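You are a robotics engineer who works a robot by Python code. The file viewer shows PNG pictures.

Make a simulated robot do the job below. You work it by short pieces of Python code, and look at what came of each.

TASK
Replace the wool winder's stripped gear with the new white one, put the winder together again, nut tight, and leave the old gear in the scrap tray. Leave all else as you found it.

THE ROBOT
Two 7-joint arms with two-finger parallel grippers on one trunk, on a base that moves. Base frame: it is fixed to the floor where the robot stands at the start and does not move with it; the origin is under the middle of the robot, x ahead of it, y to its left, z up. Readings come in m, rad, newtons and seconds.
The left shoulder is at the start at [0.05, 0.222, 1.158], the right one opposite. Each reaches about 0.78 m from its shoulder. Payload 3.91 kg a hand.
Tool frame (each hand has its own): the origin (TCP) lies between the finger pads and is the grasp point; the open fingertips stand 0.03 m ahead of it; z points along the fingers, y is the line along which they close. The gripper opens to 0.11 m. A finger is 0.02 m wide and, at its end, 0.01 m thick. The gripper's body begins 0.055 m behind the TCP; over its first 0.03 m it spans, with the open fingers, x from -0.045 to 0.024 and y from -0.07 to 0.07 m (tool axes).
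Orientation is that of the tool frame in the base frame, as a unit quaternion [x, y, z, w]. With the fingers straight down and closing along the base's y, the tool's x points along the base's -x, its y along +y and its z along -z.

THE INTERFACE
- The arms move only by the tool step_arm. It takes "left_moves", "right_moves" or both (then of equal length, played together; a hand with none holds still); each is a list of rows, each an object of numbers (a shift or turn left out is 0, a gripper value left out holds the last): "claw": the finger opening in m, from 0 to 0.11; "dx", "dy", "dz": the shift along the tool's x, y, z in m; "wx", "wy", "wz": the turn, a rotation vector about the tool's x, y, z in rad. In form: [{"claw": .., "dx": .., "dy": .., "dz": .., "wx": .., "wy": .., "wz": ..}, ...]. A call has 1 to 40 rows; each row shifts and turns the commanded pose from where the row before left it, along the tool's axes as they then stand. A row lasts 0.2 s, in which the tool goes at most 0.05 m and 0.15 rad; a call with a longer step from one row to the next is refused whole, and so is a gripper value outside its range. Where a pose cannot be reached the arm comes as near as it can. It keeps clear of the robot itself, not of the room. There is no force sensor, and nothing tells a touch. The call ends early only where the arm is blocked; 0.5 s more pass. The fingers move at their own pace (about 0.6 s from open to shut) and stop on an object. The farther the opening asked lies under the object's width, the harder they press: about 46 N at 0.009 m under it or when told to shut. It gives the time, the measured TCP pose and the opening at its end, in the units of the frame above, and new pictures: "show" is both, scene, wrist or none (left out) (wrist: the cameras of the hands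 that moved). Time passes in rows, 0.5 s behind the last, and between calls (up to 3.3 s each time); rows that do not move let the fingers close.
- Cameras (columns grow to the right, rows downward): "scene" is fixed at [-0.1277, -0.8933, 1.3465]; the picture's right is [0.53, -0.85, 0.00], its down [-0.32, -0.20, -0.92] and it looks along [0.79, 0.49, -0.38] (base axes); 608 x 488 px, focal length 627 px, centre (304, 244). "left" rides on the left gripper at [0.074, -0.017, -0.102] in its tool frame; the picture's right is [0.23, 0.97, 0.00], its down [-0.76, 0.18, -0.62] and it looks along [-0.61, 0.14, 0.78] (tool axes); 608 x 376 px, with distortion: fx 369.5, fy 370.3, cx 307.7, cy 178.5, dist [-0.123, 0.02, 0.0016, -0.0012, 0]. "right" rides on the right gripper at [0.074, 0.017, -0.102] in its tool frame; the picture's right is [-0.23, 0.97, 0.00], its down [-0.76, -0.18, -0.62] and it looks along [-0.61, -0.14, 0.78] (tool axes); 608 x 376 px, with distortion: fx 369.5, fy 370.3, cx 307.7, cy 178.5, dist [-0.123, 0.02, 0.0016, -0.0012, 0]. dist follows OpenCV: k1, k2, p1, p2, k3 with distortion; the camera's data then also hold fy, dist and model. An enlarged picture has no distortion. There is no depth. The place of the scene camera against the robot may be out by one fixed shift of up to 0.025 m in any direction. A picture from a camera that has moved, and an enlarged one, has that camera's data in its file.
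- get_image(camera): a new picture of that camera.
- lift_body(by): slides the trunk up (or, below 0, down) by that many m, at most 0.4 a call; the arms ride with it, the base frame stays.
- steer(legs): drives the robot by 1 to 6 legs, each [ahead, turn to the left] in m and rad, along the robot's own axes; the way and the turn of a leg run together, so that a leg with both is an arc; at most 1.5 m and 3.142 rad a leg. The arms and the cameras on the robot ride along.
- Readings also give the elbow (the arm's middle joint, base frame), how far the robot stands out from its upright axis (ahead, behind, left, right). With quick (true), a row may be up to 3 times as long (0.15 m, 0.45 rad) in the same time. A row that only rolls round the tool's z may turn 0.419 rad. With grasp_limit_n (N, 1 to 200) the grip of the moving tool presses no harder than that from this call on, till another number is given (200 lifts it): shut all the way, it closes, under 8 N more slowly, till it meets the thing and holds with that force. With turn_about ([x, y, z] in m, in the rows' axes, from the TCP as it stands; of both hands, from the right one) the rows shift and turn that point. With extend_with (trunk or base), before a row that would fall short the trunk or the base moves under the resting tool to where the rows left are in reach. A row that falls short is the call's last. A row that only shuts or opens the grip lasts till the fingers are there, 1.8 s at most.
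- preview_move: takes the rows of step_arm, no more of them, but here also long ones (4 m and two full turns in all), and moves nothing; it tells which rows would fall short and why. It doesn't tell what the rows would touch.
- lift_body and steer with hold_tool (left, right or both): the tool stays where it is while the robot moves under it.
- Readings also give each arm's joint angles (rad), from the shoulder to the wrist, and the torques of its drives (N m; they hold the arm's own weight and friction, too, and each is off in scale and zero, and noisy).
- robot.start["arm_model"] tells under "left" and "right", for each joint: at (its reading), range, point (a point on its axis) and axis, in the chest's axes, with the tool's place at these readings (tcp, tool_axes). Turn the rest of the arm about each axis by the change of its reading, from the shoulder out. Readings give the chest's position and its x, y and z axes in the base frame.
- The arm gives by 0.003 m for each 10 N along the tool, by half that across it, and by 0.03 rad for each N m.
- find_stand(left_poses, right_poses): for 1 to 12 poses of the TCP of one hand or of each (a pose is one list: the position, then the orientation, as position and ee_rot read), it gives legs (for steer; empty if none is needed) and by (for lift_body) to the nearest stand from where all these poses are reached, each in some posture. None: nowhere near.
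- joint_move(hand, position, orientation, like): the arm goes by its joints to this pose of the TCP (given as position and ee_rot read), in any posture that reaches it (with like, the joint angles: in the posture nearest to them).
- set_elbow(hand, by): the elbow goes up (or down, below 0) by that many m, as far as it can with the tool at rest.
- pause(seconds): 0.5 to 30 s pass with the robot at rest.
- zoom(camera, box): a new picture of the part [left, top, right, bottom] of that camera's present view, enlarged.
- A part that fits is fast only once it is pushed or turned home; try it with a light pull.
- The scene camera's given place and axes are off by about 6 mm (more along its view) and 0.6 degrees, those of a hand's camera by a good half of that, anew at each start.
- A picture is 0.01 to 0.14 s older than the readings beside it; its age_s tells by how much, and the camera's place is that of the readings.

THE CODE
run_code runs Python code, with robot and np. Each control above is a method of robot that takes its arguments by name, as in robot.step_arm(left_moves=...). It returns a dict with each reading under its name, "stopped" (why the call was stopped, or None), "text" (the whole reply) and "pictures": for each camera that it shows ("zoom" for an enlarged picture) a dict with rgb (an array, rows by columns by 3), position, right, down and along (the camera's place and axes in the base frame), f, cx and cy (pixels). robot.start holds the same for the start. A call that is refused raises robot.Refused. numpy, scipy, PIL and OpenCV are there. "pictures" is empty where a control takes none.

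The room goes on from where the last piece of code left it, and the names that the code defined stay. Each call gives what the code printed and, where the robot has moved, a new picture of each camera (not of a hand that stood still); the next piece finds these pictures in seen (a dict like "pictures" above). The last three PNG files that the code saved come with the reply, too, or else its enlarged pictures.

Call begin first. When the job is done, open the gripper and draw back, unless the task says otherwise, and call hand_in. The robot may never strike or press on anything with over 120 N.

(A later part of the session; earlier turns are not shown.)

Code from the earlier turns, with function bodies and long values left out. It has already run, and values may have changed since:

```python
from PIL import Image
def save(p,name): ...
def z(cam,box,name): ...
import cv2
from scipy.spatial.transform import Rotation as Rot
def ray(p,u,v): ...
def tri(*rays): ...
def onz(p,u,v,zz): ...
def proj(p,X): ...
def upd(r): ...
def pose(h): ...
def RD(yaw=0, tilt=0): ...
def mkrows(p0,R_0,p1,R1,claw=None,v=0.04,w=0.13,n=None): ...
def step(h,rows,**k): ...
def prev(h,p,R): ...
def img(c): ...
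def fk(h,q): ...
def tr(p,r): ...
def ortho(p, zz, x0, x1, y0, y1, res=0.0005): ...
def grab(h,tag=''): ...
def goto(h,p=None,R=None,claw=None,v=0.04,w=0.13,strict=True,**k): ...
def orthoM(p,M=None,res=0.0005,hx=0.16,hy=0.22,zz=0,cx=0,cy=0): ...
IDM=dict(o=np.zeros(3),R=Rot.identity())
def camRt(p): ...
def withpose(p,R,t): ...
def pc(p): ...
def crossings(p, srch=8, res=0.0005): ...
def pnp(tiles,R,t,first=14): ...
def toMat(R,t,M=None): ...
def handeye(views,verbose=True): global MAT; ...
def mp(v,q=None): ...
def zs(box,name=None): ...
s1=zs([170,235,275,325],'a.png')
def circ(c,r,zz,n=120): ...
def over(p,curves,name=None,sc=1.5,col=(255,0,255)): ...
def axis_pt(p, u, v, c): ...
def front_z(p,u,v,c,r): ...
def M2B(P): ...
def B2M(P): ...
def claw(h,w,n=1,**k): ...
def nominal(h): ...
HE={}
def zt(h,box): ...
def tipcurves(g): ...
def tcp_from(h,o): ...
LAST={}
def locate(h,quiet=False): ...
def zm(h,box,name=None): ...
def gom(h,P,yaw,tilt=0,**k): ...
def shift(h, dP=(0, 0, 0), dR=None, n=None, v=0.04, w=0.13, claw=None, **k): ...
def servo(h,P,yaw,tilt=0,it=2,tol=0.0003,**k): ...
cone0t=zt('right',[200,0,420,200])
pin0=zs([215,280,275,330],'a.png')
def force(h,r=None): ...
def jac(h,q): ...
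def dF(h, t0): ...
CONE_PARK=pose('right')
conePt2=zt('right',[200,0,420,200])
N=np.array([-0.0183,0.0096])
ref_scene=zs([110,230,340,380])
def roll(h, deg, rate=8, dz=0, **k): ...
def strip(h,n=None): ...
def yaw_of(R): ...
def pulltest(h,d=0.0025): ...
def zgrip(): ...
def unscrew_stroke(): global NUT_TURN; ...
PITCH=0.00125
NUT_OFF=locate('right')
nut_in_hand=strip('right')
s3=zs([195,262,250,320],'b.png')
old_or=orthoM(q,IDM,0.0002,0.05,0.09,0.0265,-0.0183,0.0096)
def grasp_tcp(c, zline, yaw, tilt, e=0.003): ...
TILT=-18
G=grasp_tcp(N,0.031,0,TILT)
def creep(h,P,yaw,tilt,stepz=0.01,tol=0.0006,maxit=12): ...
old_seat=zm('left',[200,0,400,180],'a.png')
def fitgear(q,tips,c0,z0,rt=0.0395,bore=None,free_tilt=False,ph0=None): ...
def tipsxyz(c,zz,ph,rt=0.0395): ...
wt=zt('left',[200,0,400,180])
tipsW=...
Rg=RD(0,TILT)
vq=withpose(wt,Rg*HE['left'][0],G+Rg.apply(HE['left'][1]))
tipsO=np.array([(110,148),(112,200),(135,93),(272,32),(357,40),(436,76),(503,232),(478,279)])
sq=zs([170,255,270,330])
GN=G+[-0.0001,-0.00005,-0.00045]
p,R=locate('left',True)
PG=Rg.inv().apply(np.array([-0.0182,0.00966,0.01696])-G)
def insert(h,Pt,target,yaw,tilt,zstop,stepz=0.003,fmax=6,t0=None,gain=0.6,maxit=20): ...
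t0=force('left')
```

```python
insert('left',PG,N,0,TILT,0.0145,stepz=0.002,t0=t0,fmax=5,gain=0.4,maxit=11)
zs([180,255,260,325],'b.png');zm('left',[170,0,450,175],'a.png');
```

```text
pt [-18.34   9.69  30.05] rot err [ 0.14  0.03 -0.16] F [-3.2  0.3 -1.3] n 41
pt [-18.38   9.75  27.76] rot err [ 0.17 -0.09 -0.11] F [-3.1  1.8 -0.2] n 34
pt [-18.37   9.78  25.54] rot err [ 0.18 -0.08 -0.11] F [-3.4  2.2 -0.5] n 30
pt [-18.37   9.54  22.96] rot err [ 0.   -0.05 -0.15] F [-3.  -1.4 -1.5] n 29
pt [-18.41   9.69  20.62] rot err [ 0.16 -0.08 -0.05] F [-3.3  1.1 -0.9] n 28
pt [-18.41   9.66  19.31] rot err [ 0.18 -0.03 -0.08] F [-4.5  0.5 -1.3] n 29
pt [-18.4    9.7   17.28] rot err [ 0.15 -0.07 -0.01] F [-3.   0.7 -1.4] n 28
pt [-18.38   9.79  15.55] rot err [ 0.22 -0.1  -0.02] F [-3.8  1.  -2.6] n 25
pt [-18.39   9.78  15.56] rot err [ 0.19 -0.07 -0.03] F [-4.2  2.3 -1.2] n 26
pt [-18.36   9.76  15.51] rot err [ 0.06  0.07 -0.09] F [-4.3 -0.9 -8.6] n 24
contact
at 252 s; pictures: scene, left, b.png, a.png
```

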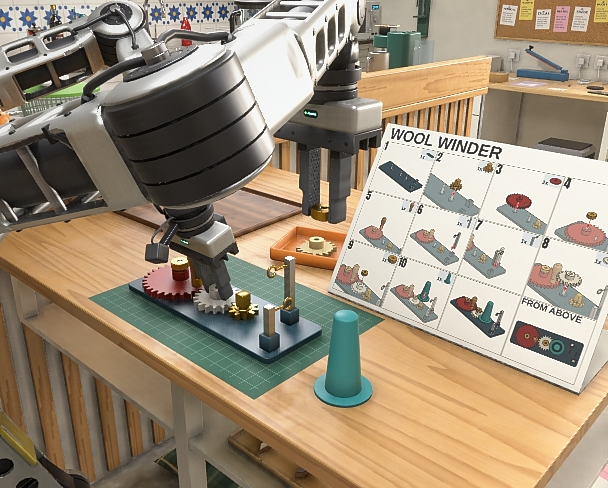

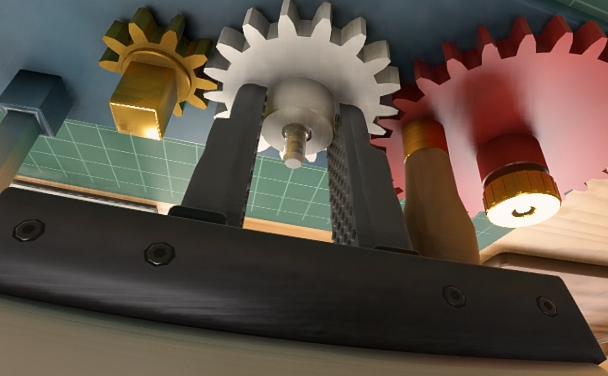

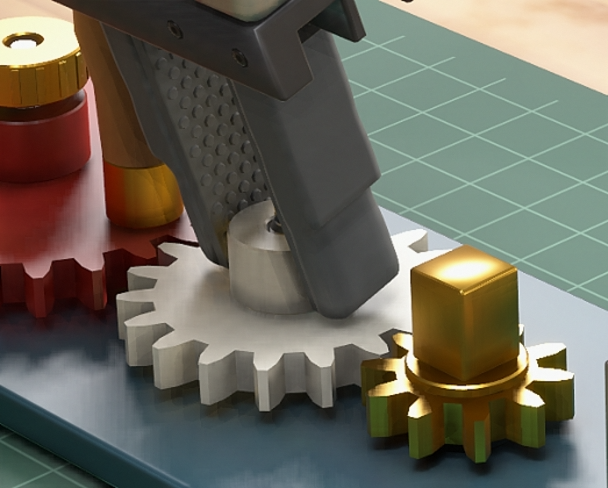

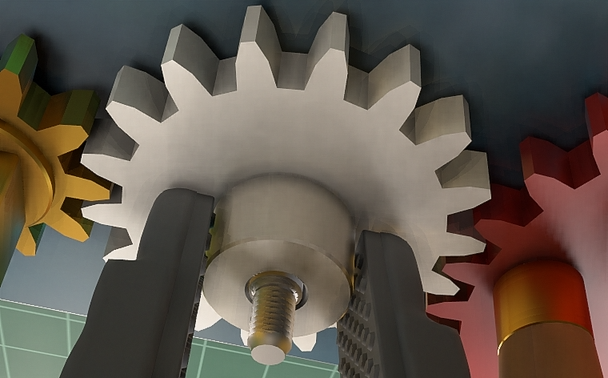

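```python
shift('left',[0.0005,0,0.0014]);print(dF('left',t0))
claw('left',0.038);locate('left')
shift('left',[0,-0.001,0.05],v=0.008)
shift('left',[0,0,0.07],v=0.02)
gom('left',[0.0,0.28,0.26],-20,0,v=0.03)
s4=zs([195,262,250,320],'a.png');Image.fromarray(np.hstack([s3['rgb'],s4['rgb']])).save('a.png')
```

```text
[-2.1 -0.6 -4.6]
left gap 0.0375
left mat TCP mm [-25.42   9.34  56.81] yaw -0.07 lean deg [17.69  0.  ] vs reading [-0.13 -0.92 -0.72] n 26 0.012
left at [ 0.6256 -0.0566  1.1072] err [ 0.6027 -0.6026 -3.4735] rot err [-0.3   0.2  -0.39] gap 0.0376 q [2.344, 1.161, -1.915, 2.173, -1.114, 1.707, -2.187]
at 258 s; pictures: scene, left, a.png
```

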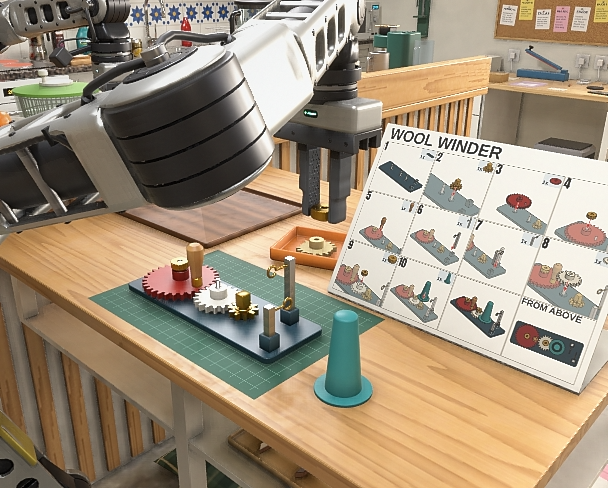

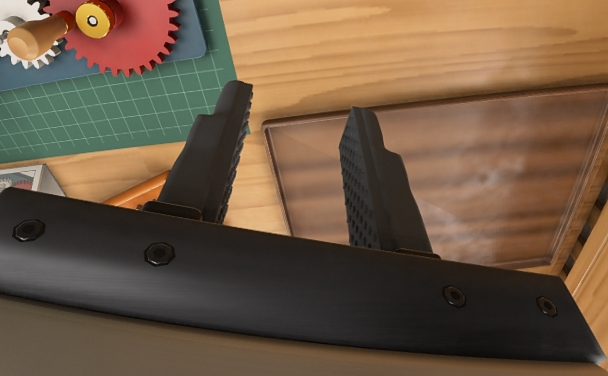

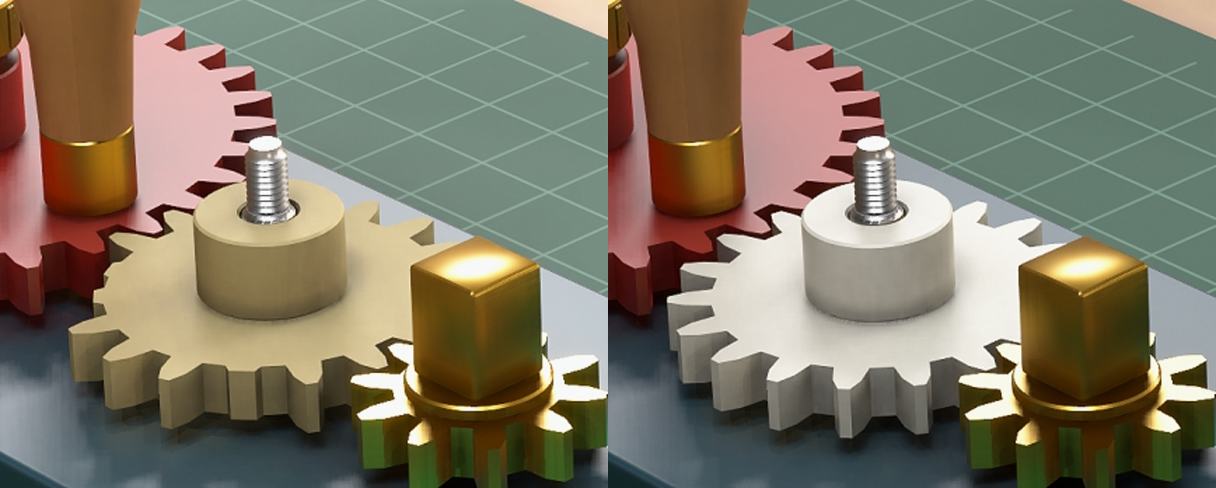

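```python
PN=NUT_OFF[1].inv().apply(np.r_[N,0.051+0.0016]-NUT_OFF[0]);print(PN*1000)
gom('right',[N[0],N[1],0.22],0,v=0.03)
gom('right',[N[0],N[1],0.14],0,v=0.02)
creep('right',[N[0]-0.0002,N[1]-0.0001,0.095],0,0,stepz=0.02,tol=0.0005,maxit=6)
n2=strip('right');Image.fromarray(np.hstack([nut_in_hand['rgb'],n2['rgb']])).save('a.png')
zs([180,235,260,320],'b.png');
```

```text
[-0.1699  0.2385 28.3721]
right at [ 0.5505 -0.3179  1.0695] err [-4.7286 -0.0184 -1.1735] rot err [-0.11  0.01  0.02] gap 0.0275 q [2.009, 0.278, -1.735, 1.723, -1.159, 1.478, -2.073]
right at [ 0.5567 -0.3174  0.991 ] err [1.4714 0.4816 0.3265] rot err [0.   0.   0.02] gap 0.0275 q [1.869, 0.253, -1.829, 1.749, -1.311, 1.349, -2.033]
right mat TCP mm [-16.99  11.81 140.4 ] yaw 0.15 lean deg [-0.04 -0.03] vs reading [-0.04  1.45  0.08] n 67 0.03
right mat TCP mm [-18.87   9.37 119.19] yaw 0.12 lean deg [-0.05 -0.07] vs reading [ 0.03  1.53 -0.64] n 56 0.025
right mat TCP mm [-18.09   8.35  98.88] yaw 0.16 lean deg [-0.01 -0.1 ] vs reading [ 0.5   0.56 -0.24] n 37 0.02
right mat TCP mm [-18.46   9.75  95.72] yaw 0.18 lean deg [-0.03 -0.09] vs reading [-0.06  0.8  -1.41] n 39 0.02
right mat TCP mm [-18.46   9.63  95.72] yaw 0.17 lean deg [-0.   -0.07] vs reading [-0.15  0.66 -1.41] n 38 0.02
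right mat TCP mm [-18.5    9.51  94.43] yaw 0.15 lean deg [-0.03 -0.07] vs reading [ 1.2  0.2 -0.1] n 38 0.02
at 267 s; pictures: scene, right, a.png, b.png
```

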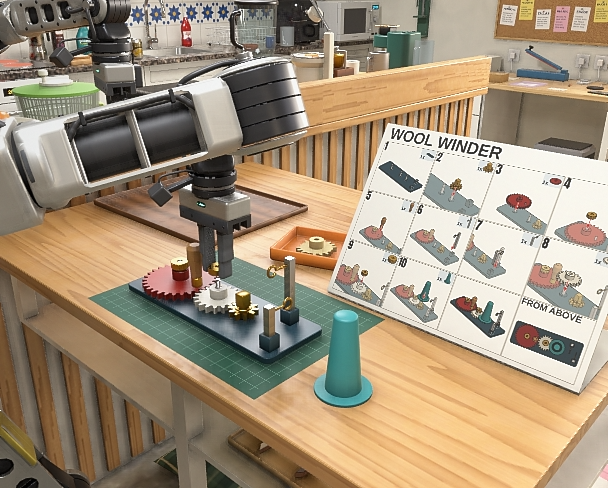

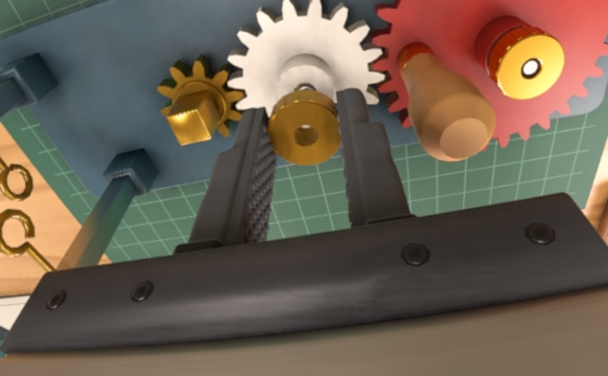

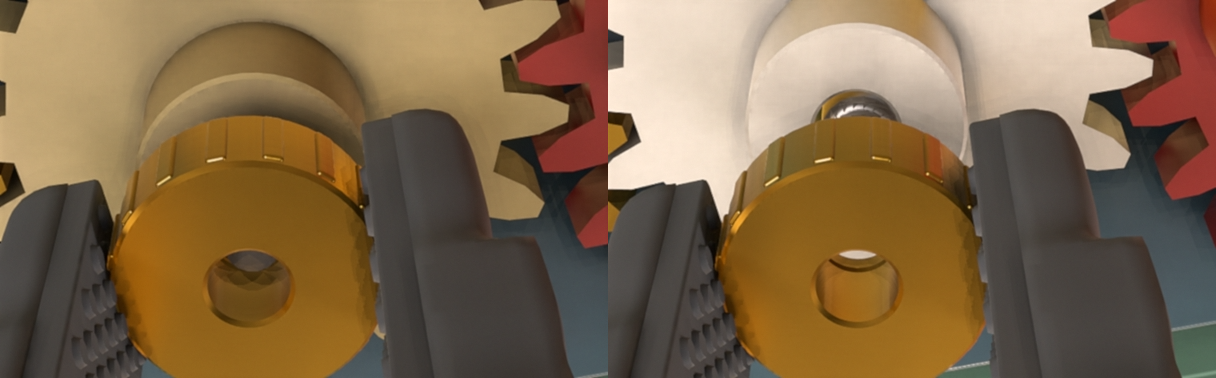

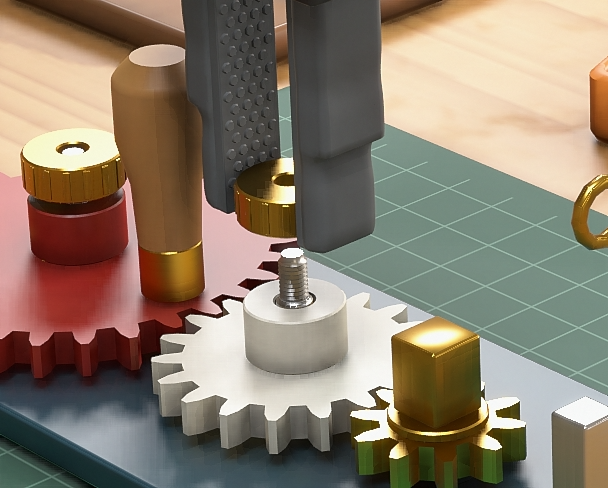

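```python
t0=force('right')
insert('right',PN,N,0,0,0.0485,stepz=0.002,t0=t0,fmax=4,gain=0.5,maxit=12)
locate('right')
save(strip('right'),'a.png');zs([180,235,260,320],'b.png');
```

```text
pt [-18.25   9.84  66.62] rot err [ 0.07 -0.01 -0.18] F [0. 0. 0.] n 39
pt [-18.9   10.5   64.22] rot err [ 0.06 -0.02 -0.16] F [ 1.8  1.6 -2.9] n 35
pt [-18.26   9.95  62.8 ] rot err [ 0.08 -0.03 -0.2 ] F [ 1.1  0.3 -2. ] n 35
pt [-18.1    9.7   61.58] rot err [ 0.06 -0.01 -0.15] F [ 1.2  1.5 -2.6] n 35
pt [-18.01   9.77  58.94] rot err [ 0.06 -0.01 -0.17] F [ 1.1  1.3 -2.5] n 29
pt [-18.14   9.42  57.14] rot err [-0.05 -0.02 -0.2 ] F [ 0.3 -1.4 -2.2] n 27
pt [-18.33   9.4   54.84] rot err [ 0.06 -0.01 -0.15] F [ 1.   0.7 -2.6] n 22
pt [-18.51   9.65  52.68] rot err [-0.06 -0.05 -0.18] F [ 0.7  0.3 -1.2] n 18
pt [-18.6    9.94  51.1 ] rot err [ 0.03  0.04 -0.19] F [ 1.5  0.  -3.1] n 16
pt [-18.6    9.93  51.08] rot err [ 0.    0.03 -0.18] F [  4.    0.  -10.6] n 16
contact
right mat TCP mm [-18.78   9.69  79.46] yaw 0.18 lean deg [ 0.03 -0.  ] vs reading [ 0.69 -1.08  0.63] n 16 0.018
at 273 s; pictures: scene, right, a.png, b.png
```

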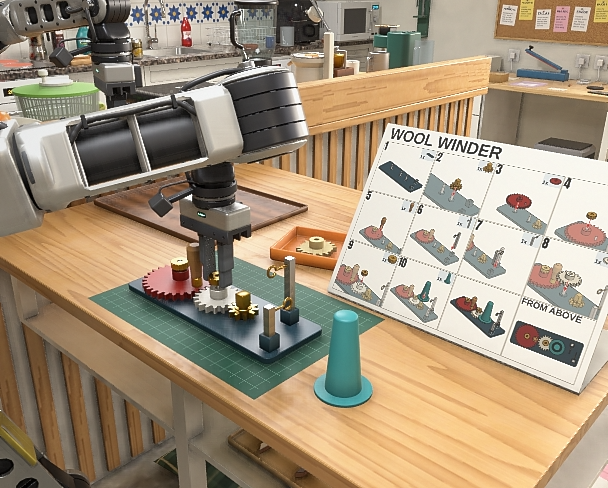

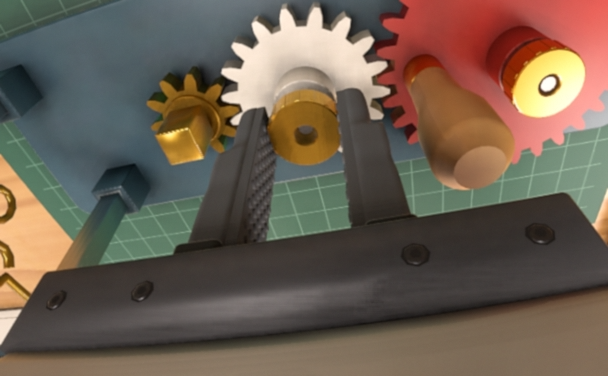

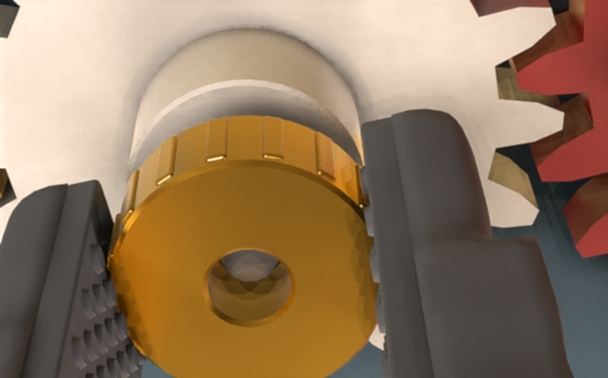

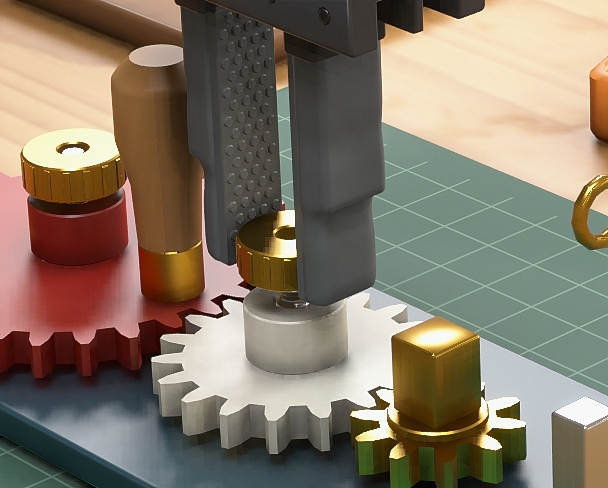

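```python
shift('right',[0,0,0.0007])
ON=0
for i in range(6):
    r=roll('right',-45,8,dz=-PITCH/8);ON+=45;print(ON,force('right'),r['right_finger_gap']);locate('right')
shift('right',[0,0,0.0015]);pulltest('right');shift('right',[0,0,-0.0025])
save(strip('right'),'a.png');zs([180,235,260,320],'b.png');
```

```text
45 [10.17  0.62  5.3  -1.08 -0.25  0.45  0.02] 0.0275
right mat TCP mm [-18.4    9.99  79.38] yaw -44.43 lean deg [-0.04  0.11] vs reading [ 0.84 -1.14  0.66] n 45 0.023
90 [ 9.91  0.42  4.89 -1.38 -0.19  0.56 -0.01] 0.0275
right mat TCP mm [-18.04  10.01  79.22] yaw -89.45 lean deg [-0.01  0.19] vs reading [ 0.01  0.28 -0.8 ] n 46 0.025
135 [10.09  0.89  4.4  -1.53 -0.15  0.57  0.01] 0.0275
right mat TCP mm [-17.64   9.81  79.04] yaw -134.72 lean deg [-0.15  0.16] vs reading [-0.04  0.29 -0.79] n 25 0.02
180 [ 9.68  0.85  4.25 -1.61 -0.23  0.3  -0.06] 0.0275
right mat TCP mm [-17.51   9.34  78.89] yaw -179.88 lean deg [-0.15  0.28] vs reading [ 0.09  0.33 -1.44] n 19 0.011
225 [ 9.24  0.98  3.56 -0.57  0.01  0.4  -0.01] 0.0275
right mat TCP mm [-17.86   9.07  78.69] yaw 134.97 lean deg [-0.1  0.2] vs reading [-0.02  0.41 -1.44] n 47 0.024
270 [10.56  1.18  3.69 -3.05 -0.26  0.14  0.01] 0.0275
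right mat TCP mm [-18.15   9.04  78.52] yaw 90.27 lean deg [-0.16  0.06] vs reading [-0.11  1.44  0.29] n 48 0.026
pull: rose mm 0.01 F [-2.1 -0.4  6.7]
at 284 s; pictures: scene, right, a.png, b.png
```

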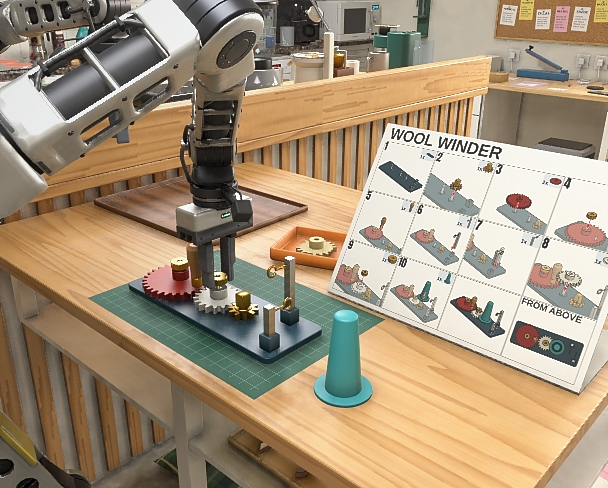

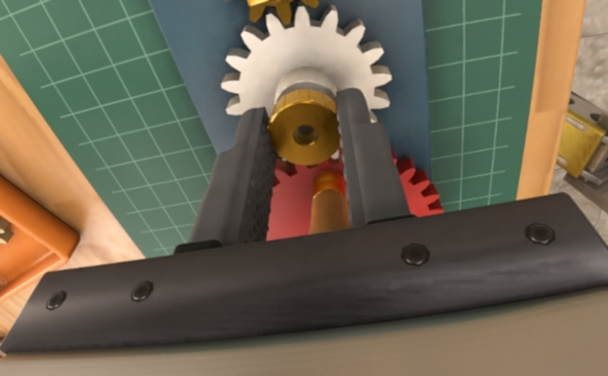

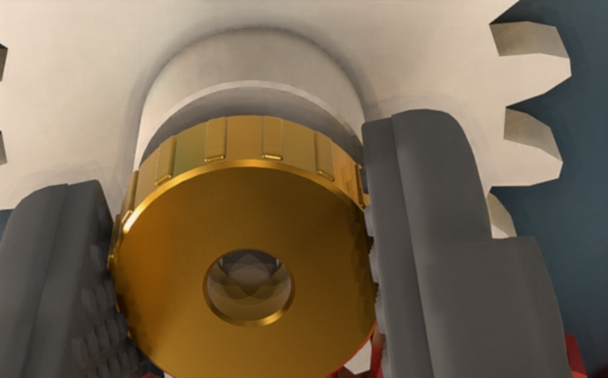

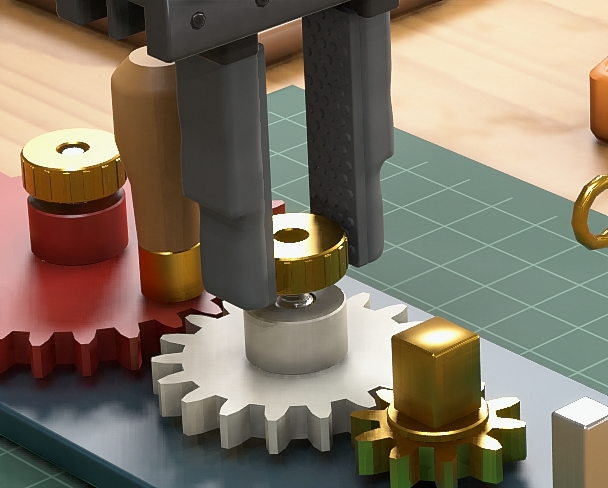

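```python
def regrip(back,yaw0):
    claw('right',0.038)
    roll('right',back,15)
    servo('right',[N[0],N[1],0.0794-PITCH*ON/360],yaw0,it=1,tol=0.0005)
    claw('right',0.0)
regrip(250,-20)
for k in range(4):
    for i in range(2):
        r=roll('right',-125,10,dz=-PITCH*125/360);ON+=125;print(ON,force('right'),r['right_finger_gap']);locate('right')
        assert abs(force('right')[6])<0.15
    regrip(250,-20)
save(strip('right'),'a.png');zs([180,235,260,320],'b.png');
```

```text
right gap 0.0381
right mat TCP mm [-18.27   8.16  79.85] yaw -19.67 lean deg [ 0.01 -0.28] vs reading [ 0.99  0.6  -0.07] n 37 0.018
right mat TCP mm [-17.7    9.98  78.33] yaw -20.16 lean deg [-0.04  0.32] vs reading [-0.38 -0.71  0.1 ] n 31 0.017
right gap 0.0279
395 [ 9.78 -0.05  7.82 -1.74  0.09 -0.33  0.  ] 0.0279
right mat TCP mm [-18.41   9.16  77.86] yaw -145.21 lean deg [0.01 0.2 ] vs reading [ 0.05 -0.08 -0.76] n 17 0.02
520 [10.8   0.39  6.65 -2.63  0.09 -0.55  0.  ] 0.0279
right mat TCP mm [-18.26   9.92  77.44] yaw 89.81 lean deg [0.1  0.23] vs reading [-0.09  0.11 -0.78] n 48 0.027
right gap 0.038
right mat TCP mm [-18.04  10.27  78.05] yaw -20.17 lean deg [-0.   0.1] vs reading [-0.42  0.15 -0.47] n 34 0.018
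right mat TCP mm [-18.01  10.18  78.03] yaw -20.19 lean deg [-0.01  0.12] vs reading [-0.39  0.06 -0.49] n 34 0.018
right gap 0.0279
645 [10.29 -0.08  6.5  -1.06  0.09  0.04 -0.01] 0.0279
right mat TCP mm [-18.05   9.5   77.56] yaw -145.25 lean deg [0.06 0.06] vs reading [-0.43 -0.12 -0.47] n 16 0.018
770 [11.93  1.93  6.85 -2.22 -0.01  0.19 -0.08] 0.0279
right mat TCP mm [-18.26   9.46  77.13] yaw 89.86 lean deg [0.08 0.19] vs reading [-1.51 -0.93 -0.3 ] n 48 0.027
right gap 0.0379
right mat TCP mm [-18.13   9.43  77.4 ] yaw -19.9 lean deg [-0.1   0.08] vs reading [-0.49  0.74  0.88] n 34 0.017
right mat TCP mm [-18.21   9.38  76.58] yaw -19.93 lean deg [-0.09  0.08] vs reading [-0.23  1.57 -0.44] n 33 0.017
right gap 0.0273
895 [10.13 -0.04  5.69 -0.59  0.32  0.63  0.01] 0.0273
no grid; reading only
right mat TCP mm [-17.46   9.34  76.03] yaw -145.05 lean deg [0.17 0.2 ] vs reading [-0.  0.  0.] n 0 0
1020 [10.43  0.09  6.74 -1.21  0.49 -0.17  0.  ] 0.0273
right mat TCP mm [-18.26   9.07  75.6 ] yaw 89.68 lean deg [ 0.05 -0.07] vs reading [-0.89  1.24  0.97] n 48 0.026
right gap 0.0385
right mat TCP mm [-18.12   9.33  76.92] yaw -20.12 lean deg [0.17 0.22] vs reading [ 0.19 -0.15 -0.91] n 34 0.017
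right mat TCP mm [-19.12  10.17  75.73] yaw -20.22 lean deg [-0.25 -0.14] vs reading [ 0.12 -0.45  0.61] n 32 0.016
right gap 0.028
1145 [10.01 -0.28  6.38 -0.18  0.49  0.29  0.01] 0.028
no grid; reading only
right mat TCP mm [-15.28  10.17  75.63] yaw -145.3 lean deg [-0.15  0.06] vs reading [ 0.  0. -0.] n 0 0
1270 [10.04  0.98  7.17 -2.4   0.24 -0.31 -0.05] 0.028
right mat TCP mm [-18.2    8.47  74.79] yaw 89.74 lean deg [-0.02 -0.29] vs reading [-0.2   1.58 -0.24] n 45 0.023
right gap 0.0379
right mat TCP mm [-17.95  10.57  75.34] yaw -20.34 lean deg [-0.06 -0.17] vs reading [ 0.13 -0.38 -0.39] n 32 0.017
right mat TCP mm [-18.84   9.99  75.23] yaw -19.92 lean deg [-0.06 -0.17] vs reading [ 0.27  0.06 -0.39] n 32 0.018
right gap 0.0282
at 337 s; pictures: scene, right, a.png, b.png
```

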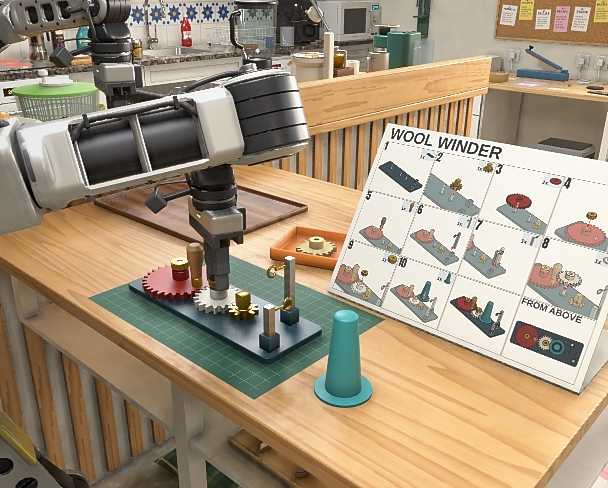

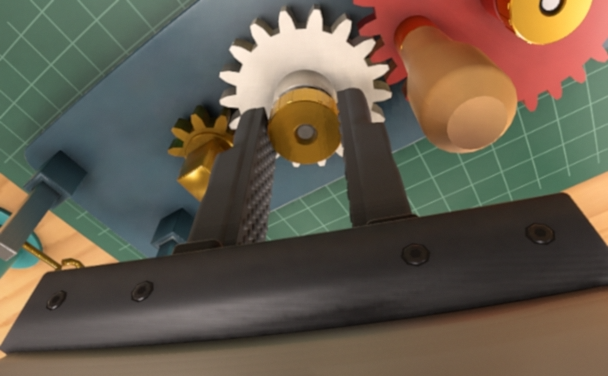

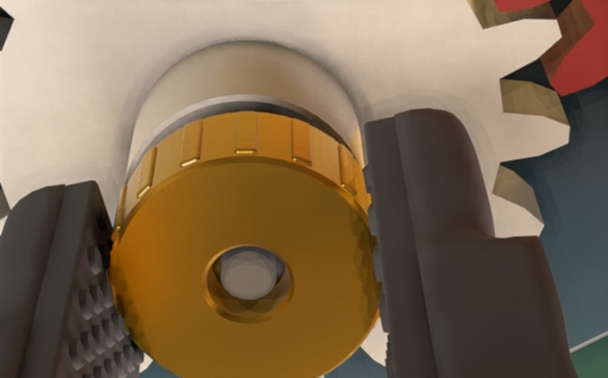

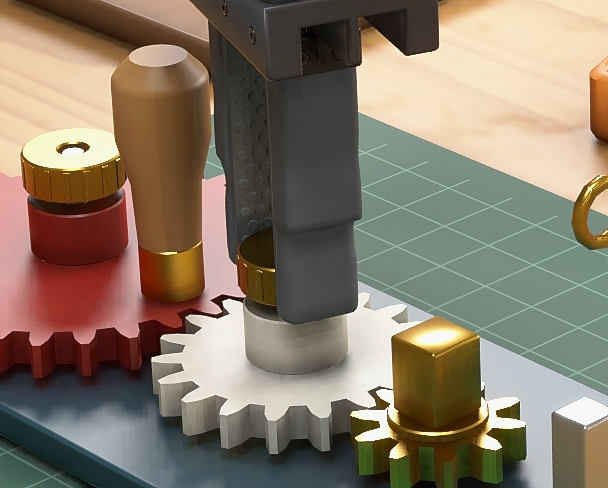

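```python
r=roll('right',-165,10,dz=-PITCH*165/360);ON+=165;print(ON,force('right'))
ims=[]
for i in range(11):
    r=roll('right',-7,3.5);ON+=7;p,R=locate('right',True);print(ON,force('right')[6],r['right_finger_gap'],round(yaw_of(R),2),(p*1000).round(2));ims.append(strip('right')['rgb'][90:330,100:400])
    if force('right')[6]>0.2:break
while len(ims)<12:ims.append(ims[-1]*0)
Image.fromarray(np.vstack([np.hstack(ims[i:i+4]) for i in (0,4,8)])).save('a.png')
```

```text
1435 [9.88 0.78 5.04 0.33 0.58 0.53 0.19]
1442 0.24 0.0282 168.67 [-18.08   9.39  74.73]
at 341 s; pictures: scene, right, a.png
```

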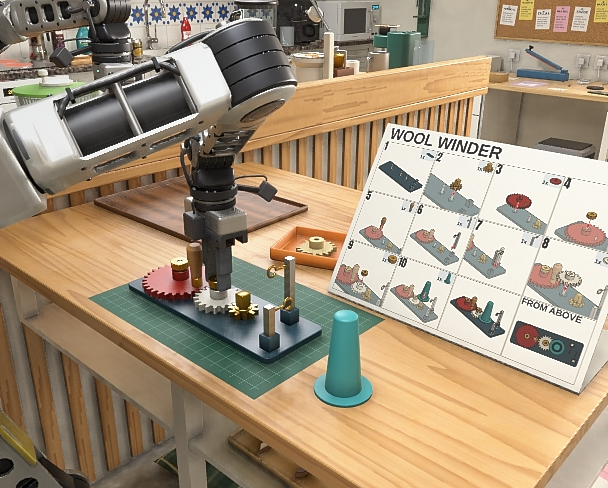

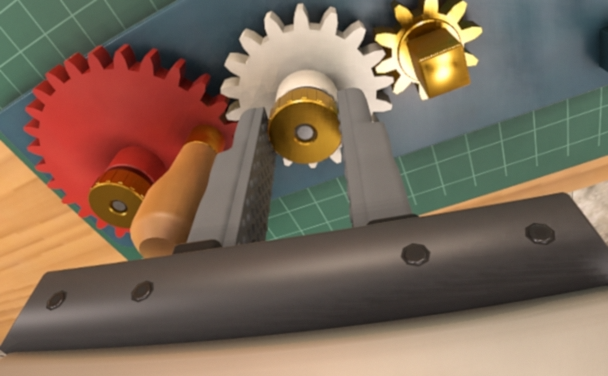

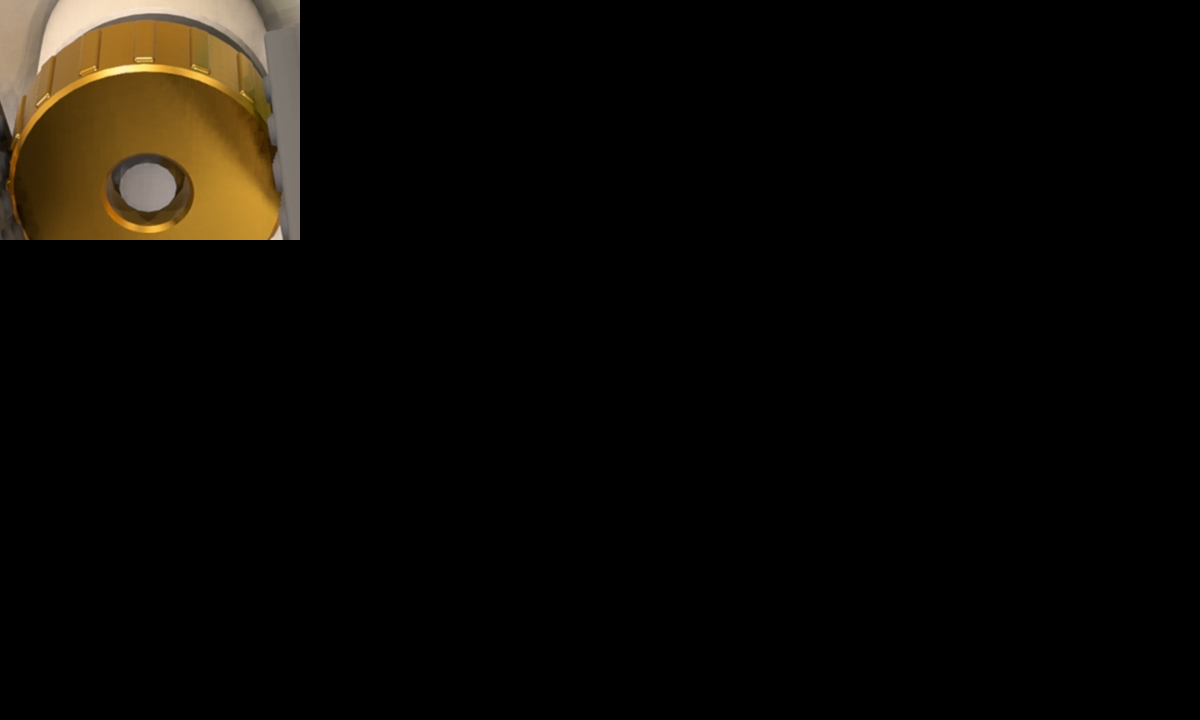

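```python
def basemove():
    s=zs([110,230,340,380]);out=[]
    for (x0,y0,x1,y1) in [(40,170,100,230),(370,330,440,410),(490,260,570,340)]:
        a=cv2.cvtColor(ref_scene['rgb'][y0:y1,x0:x1],cv2.COLOR_RGB2GRAY).astype(np.float32);b=cv2.cvtColor(s['rgb'][y0:y1,x0:x1],cv2.COLOR_RGB2GRAY).astype(np.float32)
        out.append(np.round(cv2.phaseCorrelate(a,b,cv2.createHanningWindow(a.shape[::-1],cv2.CV_32F))[0],1))
    return np.array(out).ravel()
print(basemove())
ims=[strip('right')['rgb'][90:330,100:400]]
for i in range(7):
    r=roll('right',-4,2);ON+=4;p,R=locate('right',True);b=basemove();print(ON,force('right')[6],r['right_finger_gap'],round(yaw_of(R),2),(p*1000).round(2),b);ims.append(strip('right')['rgb'][90:330,100:400])
    if force('right')[6]>0.4 or np.abs(b).max()>2:break
while len(ims)<8:ims.append(ims[-1]*0)
Image.fromarray(np.vstack([np.hstack(ims[i:i+4]) for i in (0,4)])).save('a.png')
```

```text
[-0.1 -0.  -0.  -0.1 -0.  -0.1]
1446 0.08 0.0282 164.52 [-19.     9.63  74.75] [-0.  -0.1 -0.1 -0.1 -0.   0. ]
1450 0.15 0.0282 160.85 [-19.46   9.76  74.73] [-0.  -0.1 -0.  -0.1 -0.1  0. ]
1454 0.07 0.0279 156.57 [-19.76  10.05  74.73] [-0.  -0.  -0.  -0.2  0.   0.1]
1458 0.07 0.0276 152.55 [-19.23  10.01  74.69] [-0.  -0.  -0.  -0.1 -0.   0. ]
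1462 0.24 0.0272 148.94 [-18.64   9.74  74.7 ] [-0.  -0.1 -0.  -0.1 -0.   0.1]
1466 0.4 0.0274 145.16 [-18.52   9.54  74.71] [-0.  -0.1 -0.  -0.1 -0.   0. ]
1470 0.3 0.028 141.2 [-18.73   9.82  74.73] [-0.  -0.  -0.1 -0.1 -0.   0. ]
at 346 s; pictures: scene, right, a.png
```

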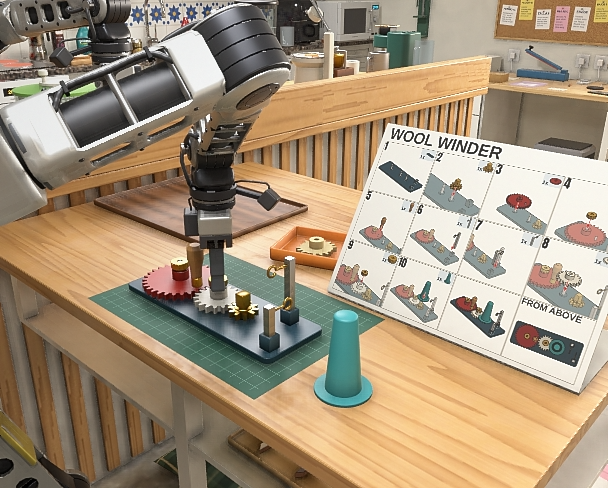

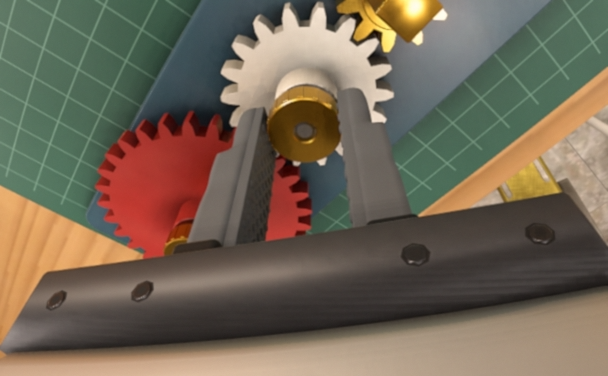

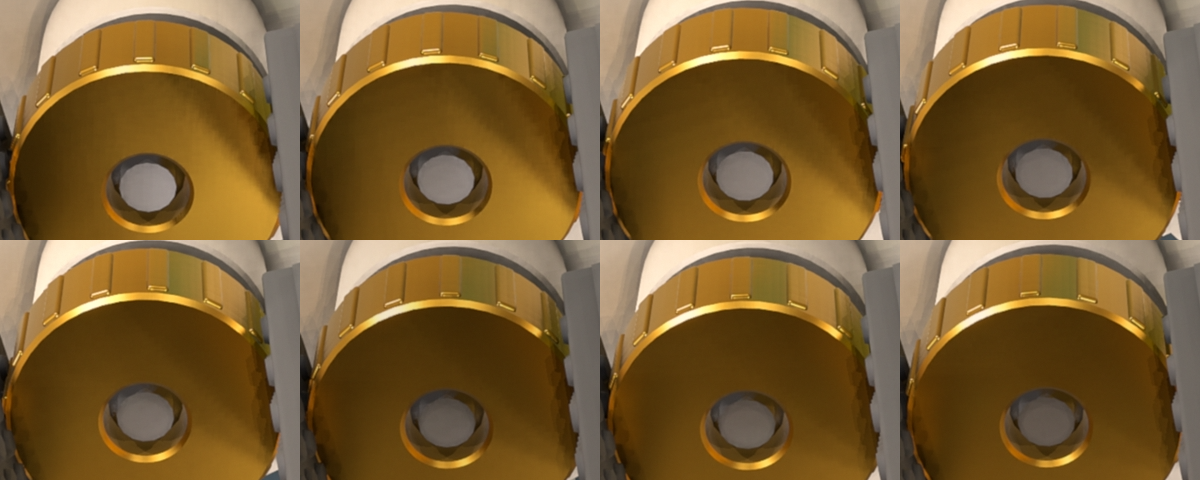

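```python
claw('right',0.038)
roll('right',126,12)   # back by four flats and a little
servo('right',[N[0],N[1],0.0742],-93,it=2,tol=0.0004)
claw('right',0.0)
def nutphase():
    p,R=locate('right',True);q=zm('right',[240,60,400,160])
    a=np.radians(np.arange(-40,40,0.25)+yaw_of(R)+180);rows=[]
    for zz in np.linspace(0.047,0.055,20):
        uv=proj(q,np.stack([N[0]+.015*np.cos(a),N[1]+.015*np.sin(a),0*a+zz],1)).astype(np.float32)
        rows.append(cv2.remap(q['rgb'],uv[None,:,0],uv[None,:,1],cv2.INTER_LINEAR)[0])
    return np.degrees(a),np.array(rows),yaw_of(R)
recs=[nutphase()]
for i in range(8):
    r=roll('right',-4,2);recs.append(nutphase());print(force('right')[6],r['right_finger_gap'],round(recs[-1][2],2))
a0=recs[0][0][0]-35;can=np.zeros((len(recs)*24,480,3),np.uint8)
for i,(a,im,y) in enumerate(recs):
    x=int(round((a[0]-a0)*4));can[i*24:i*24+20,x:x+im.shape[1]]=im[:,:480-x]
Image.fromarray(can).resize((960,len(recs)*48)).save('a.png');print(basemove())
```

```text
right gap 0.0377
right mat TCP mm [-18.87   9.12  75.66] yaw -93.59 lean deg [-0.27  0.18] vs reading [-1.17  0.13 -0.77] n 42 0.025
right mat TCP mm [-18.44  10.16  73.67] yaw -93.32 lean deg [ 0.2  -0.37] vs reading [-0.15  0.27 -0.66] n 41 0.026
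right mat TCP mm [-18.21  10.05  74.71] yaw -93.28 lean deg [-0.13 -0.01] vs reading [-0.91  0.48  0.38] n 42 0.024
right gap 0.0272
0.36 0.0273 -95.96
0.26 0.0279 -100.1
0.22 0.0279 -104.37
0.16 0.0279 -108.35
0.09 0.0277 -112.55
0.04 0.0276 -116.75
0.19 0.0273 -120.21
0.37 0.0273 -123.81
[-0.  -0.1  0.  -0.1 -0.   0. ]
at 356 s; pictures: scene, right, a.png
```

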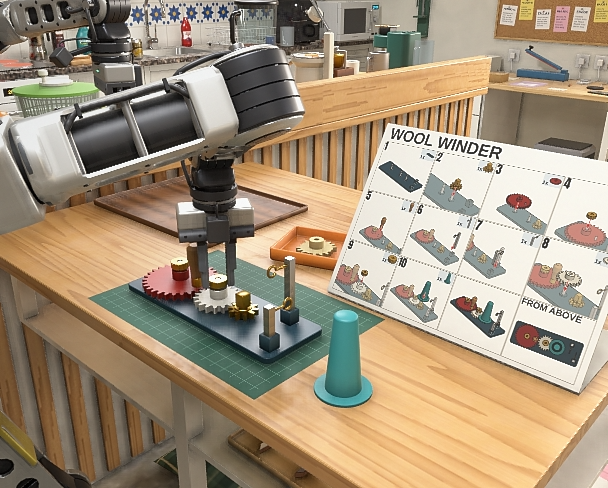

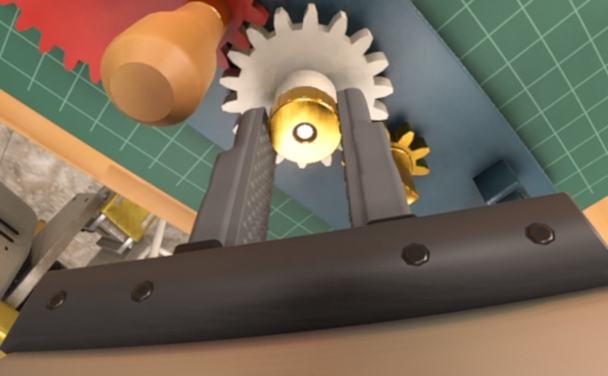

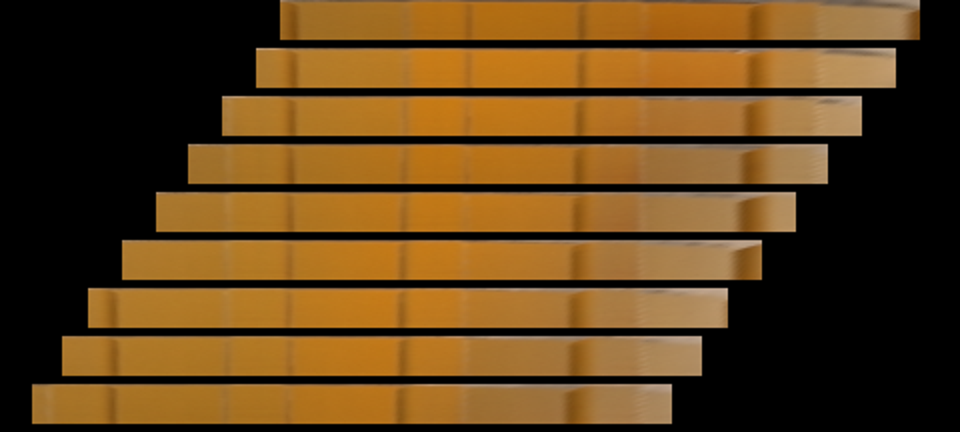

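```python
claw('right',0.04)
shift('right',[0,0,0.04],v=0.008);shift('right',[0,0,0.05],v=0.02)
gom('right',[-0.06,-0.03,0.18],0,5)
locate('right')
s5=zs([170,235,275,325])
A=s1['rgb'][195:375,200:350];B=s5['rgb'][195:375,200:350]
Image.fromarray(np.hstack([A,B])).resize((1200,720),Image.BICUBIC).save('a.png')
g=lambda im:cv2.cvtColor(im[205:295,222:328],cv2.COLOR_RGB2GRAY).astype(np.float32)
print(cv2.phaseCorrelate(g(s1['rgb']),g(s5['rgb']),cv2.createHanningWindow((106,90),cv2.CV_32F)))
q=zm('right',[230,40,430,164])
Image.fromarray(np.hstack([orthoM(q,IDM,0.0001,0.03,0.03,zz,-0.0183,-0.0466) for zz in (0.026,0.052)])).save('b.png')
Image.fromarray(np.hstack([pin0['rgb'],zs([215,280,275,330])['rgb']])).save('c.png')
```

```text
right gap 0.0401
right at [ 0.5069 -0.349   1.0303] err [ 0.1861 -0.2416 -0.3735] rot err [-0.12  0.31 -0.21] gap 0.0401 q [1.841, 0.44, -1.669, 1.883, -1.25, 1.557, -2.033]
right mat TCP mm [-59.59 -29.71 179.16] yaw -0.3 lean deg [-5.18 -0.08] vs reading [ 0.18  0.49 -0.47] n 73 0.028
((-0.07162311362411344, -0.03984640166717668), 0.9686610593717284)
at 363 s; pictures: scene, right, a.png, b.png, c.png
```

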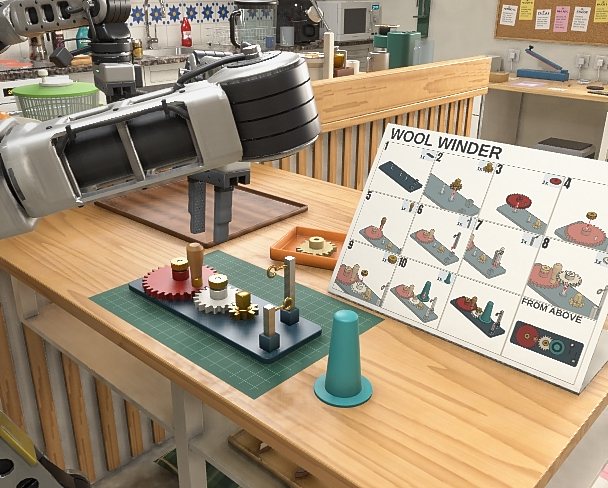

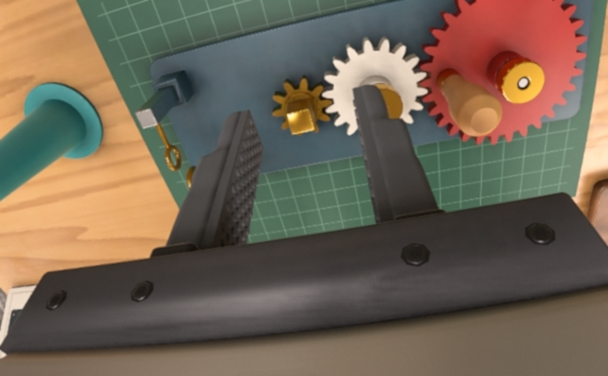

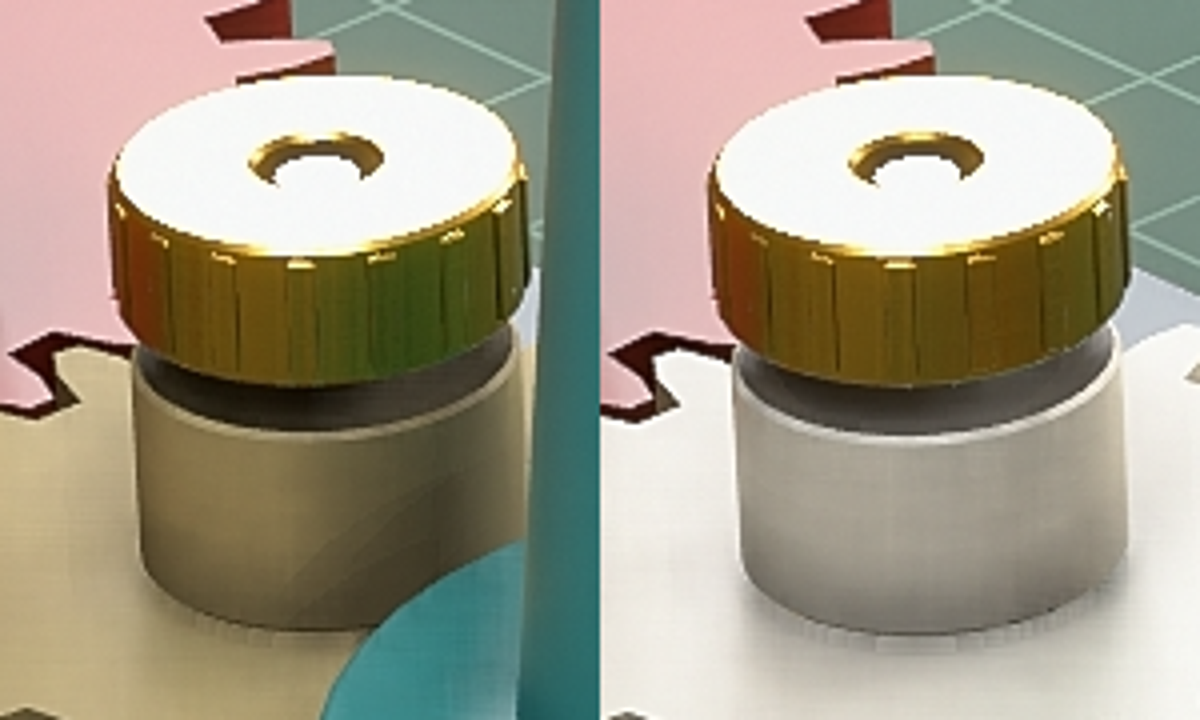

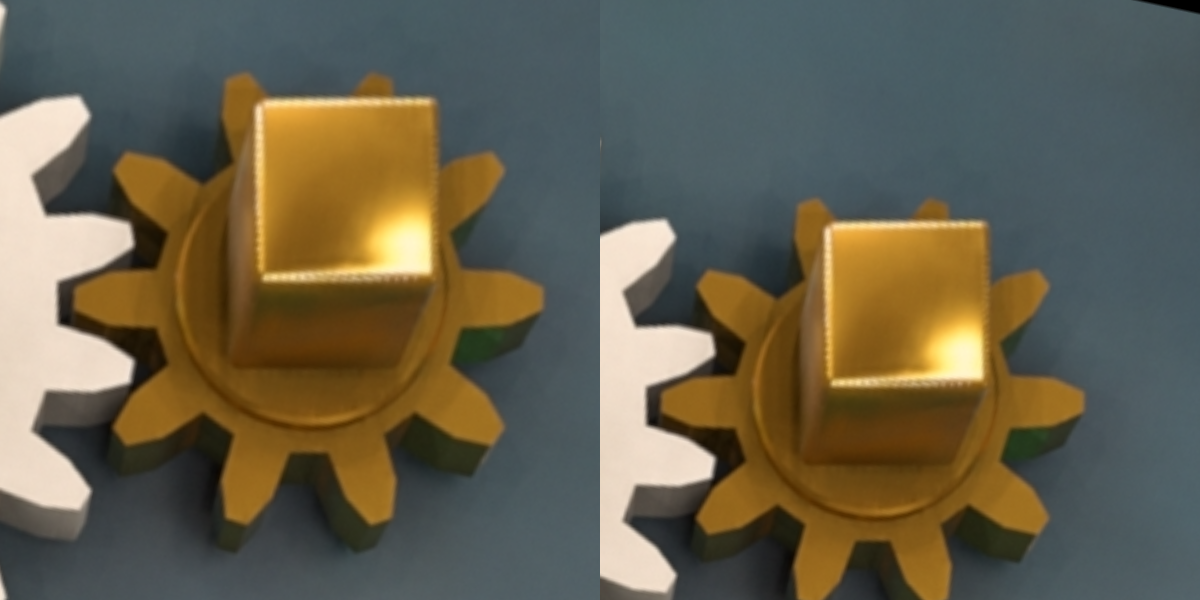

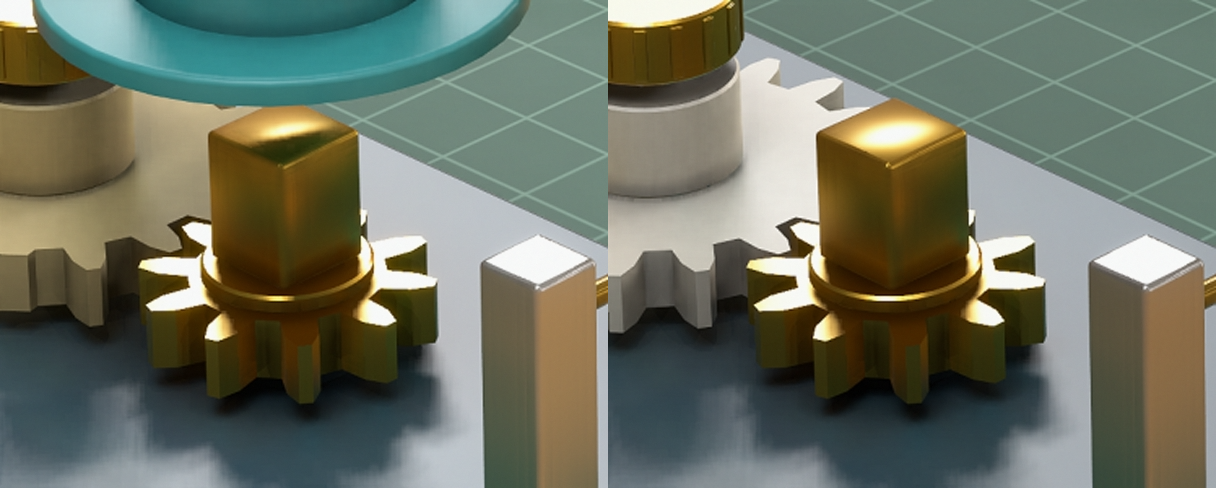

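```python
cp=B2M(CONE_PARK[0]);print(cp)
gom('right',[-0.06,-0.03,0.23],0,0,claw=0.055)
gom('right',[cp[0],cp[1],0.22],0,0,v=0.03)
gom('right',[cp[0],cp[1],0.16],0,0,v=0.015)
goto('right',CONE_PARK[0]+[0,0,0.02],CONE_PARK[1],v=0.008)
goto('right',CONE_PARK[0],CONE_PARK[1],v=0.004)
c2=zt('right',[200,0,420,200]);f2=img('right')
Image.fromarray(c2['rgb']//2+conePt2['rgb']//2).save('a.png')
Image.fromarray(np.hstack([conePt2['rgb'][:,100:500],c2['rgb'][:,100:500],cone0t['rgb'][:,100:500]])).save('b.png')
```

```text
[-0.0464 -0.2662  0.0951]
right at [ 0.5076 -0.348   1.0805] err [ 0.8861  0.7584 -0.1735] rot err [ 0.11 -0.01 -0.09] gap 0.0556 q [1.93, 0.463, -1.587, 1.902, -1.218, 1.602, -2.014]
right at [ 0.4749 -0.5834  1.0711] err [ 0.1    -0.2     0.4265] rot err [ 0.24  0.09 -0.09] gap 0.0556 q [1.871, 0.963, -1.642, 1.707, -1.374, 1.721, -2.707]
right at [ 0.4741 -0.5817  1.0095] err [-0.7     1.5    -1.1735] rot err [ 0.13  0.1  -0.2 ] gap 0.0556 q [1.805, 0.986, -1.738, 1.758, -1.438, 1.576, -2.695]
right at [ 0.4764 -0.5855  0.9652] err [ 1.6 -2.3 -0.6] rot err [-0.27 -0.43  0.13] gap 0.0556 q [1.716, 0.988, -1.768, 1.768, -1.522, 1.477, -2.693]
right at [ 0.4748 -0.5846  0.9475] err [ 0.  -1.4  1.7] rot err [ 0.09 -0.24  0.13] gap 0.0556 q [1.677, 0.988, -1.78, 1.77, -1.541, 1.44, -2.69]
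at 370 s; pictures: scene, right, a.png, b.png
```

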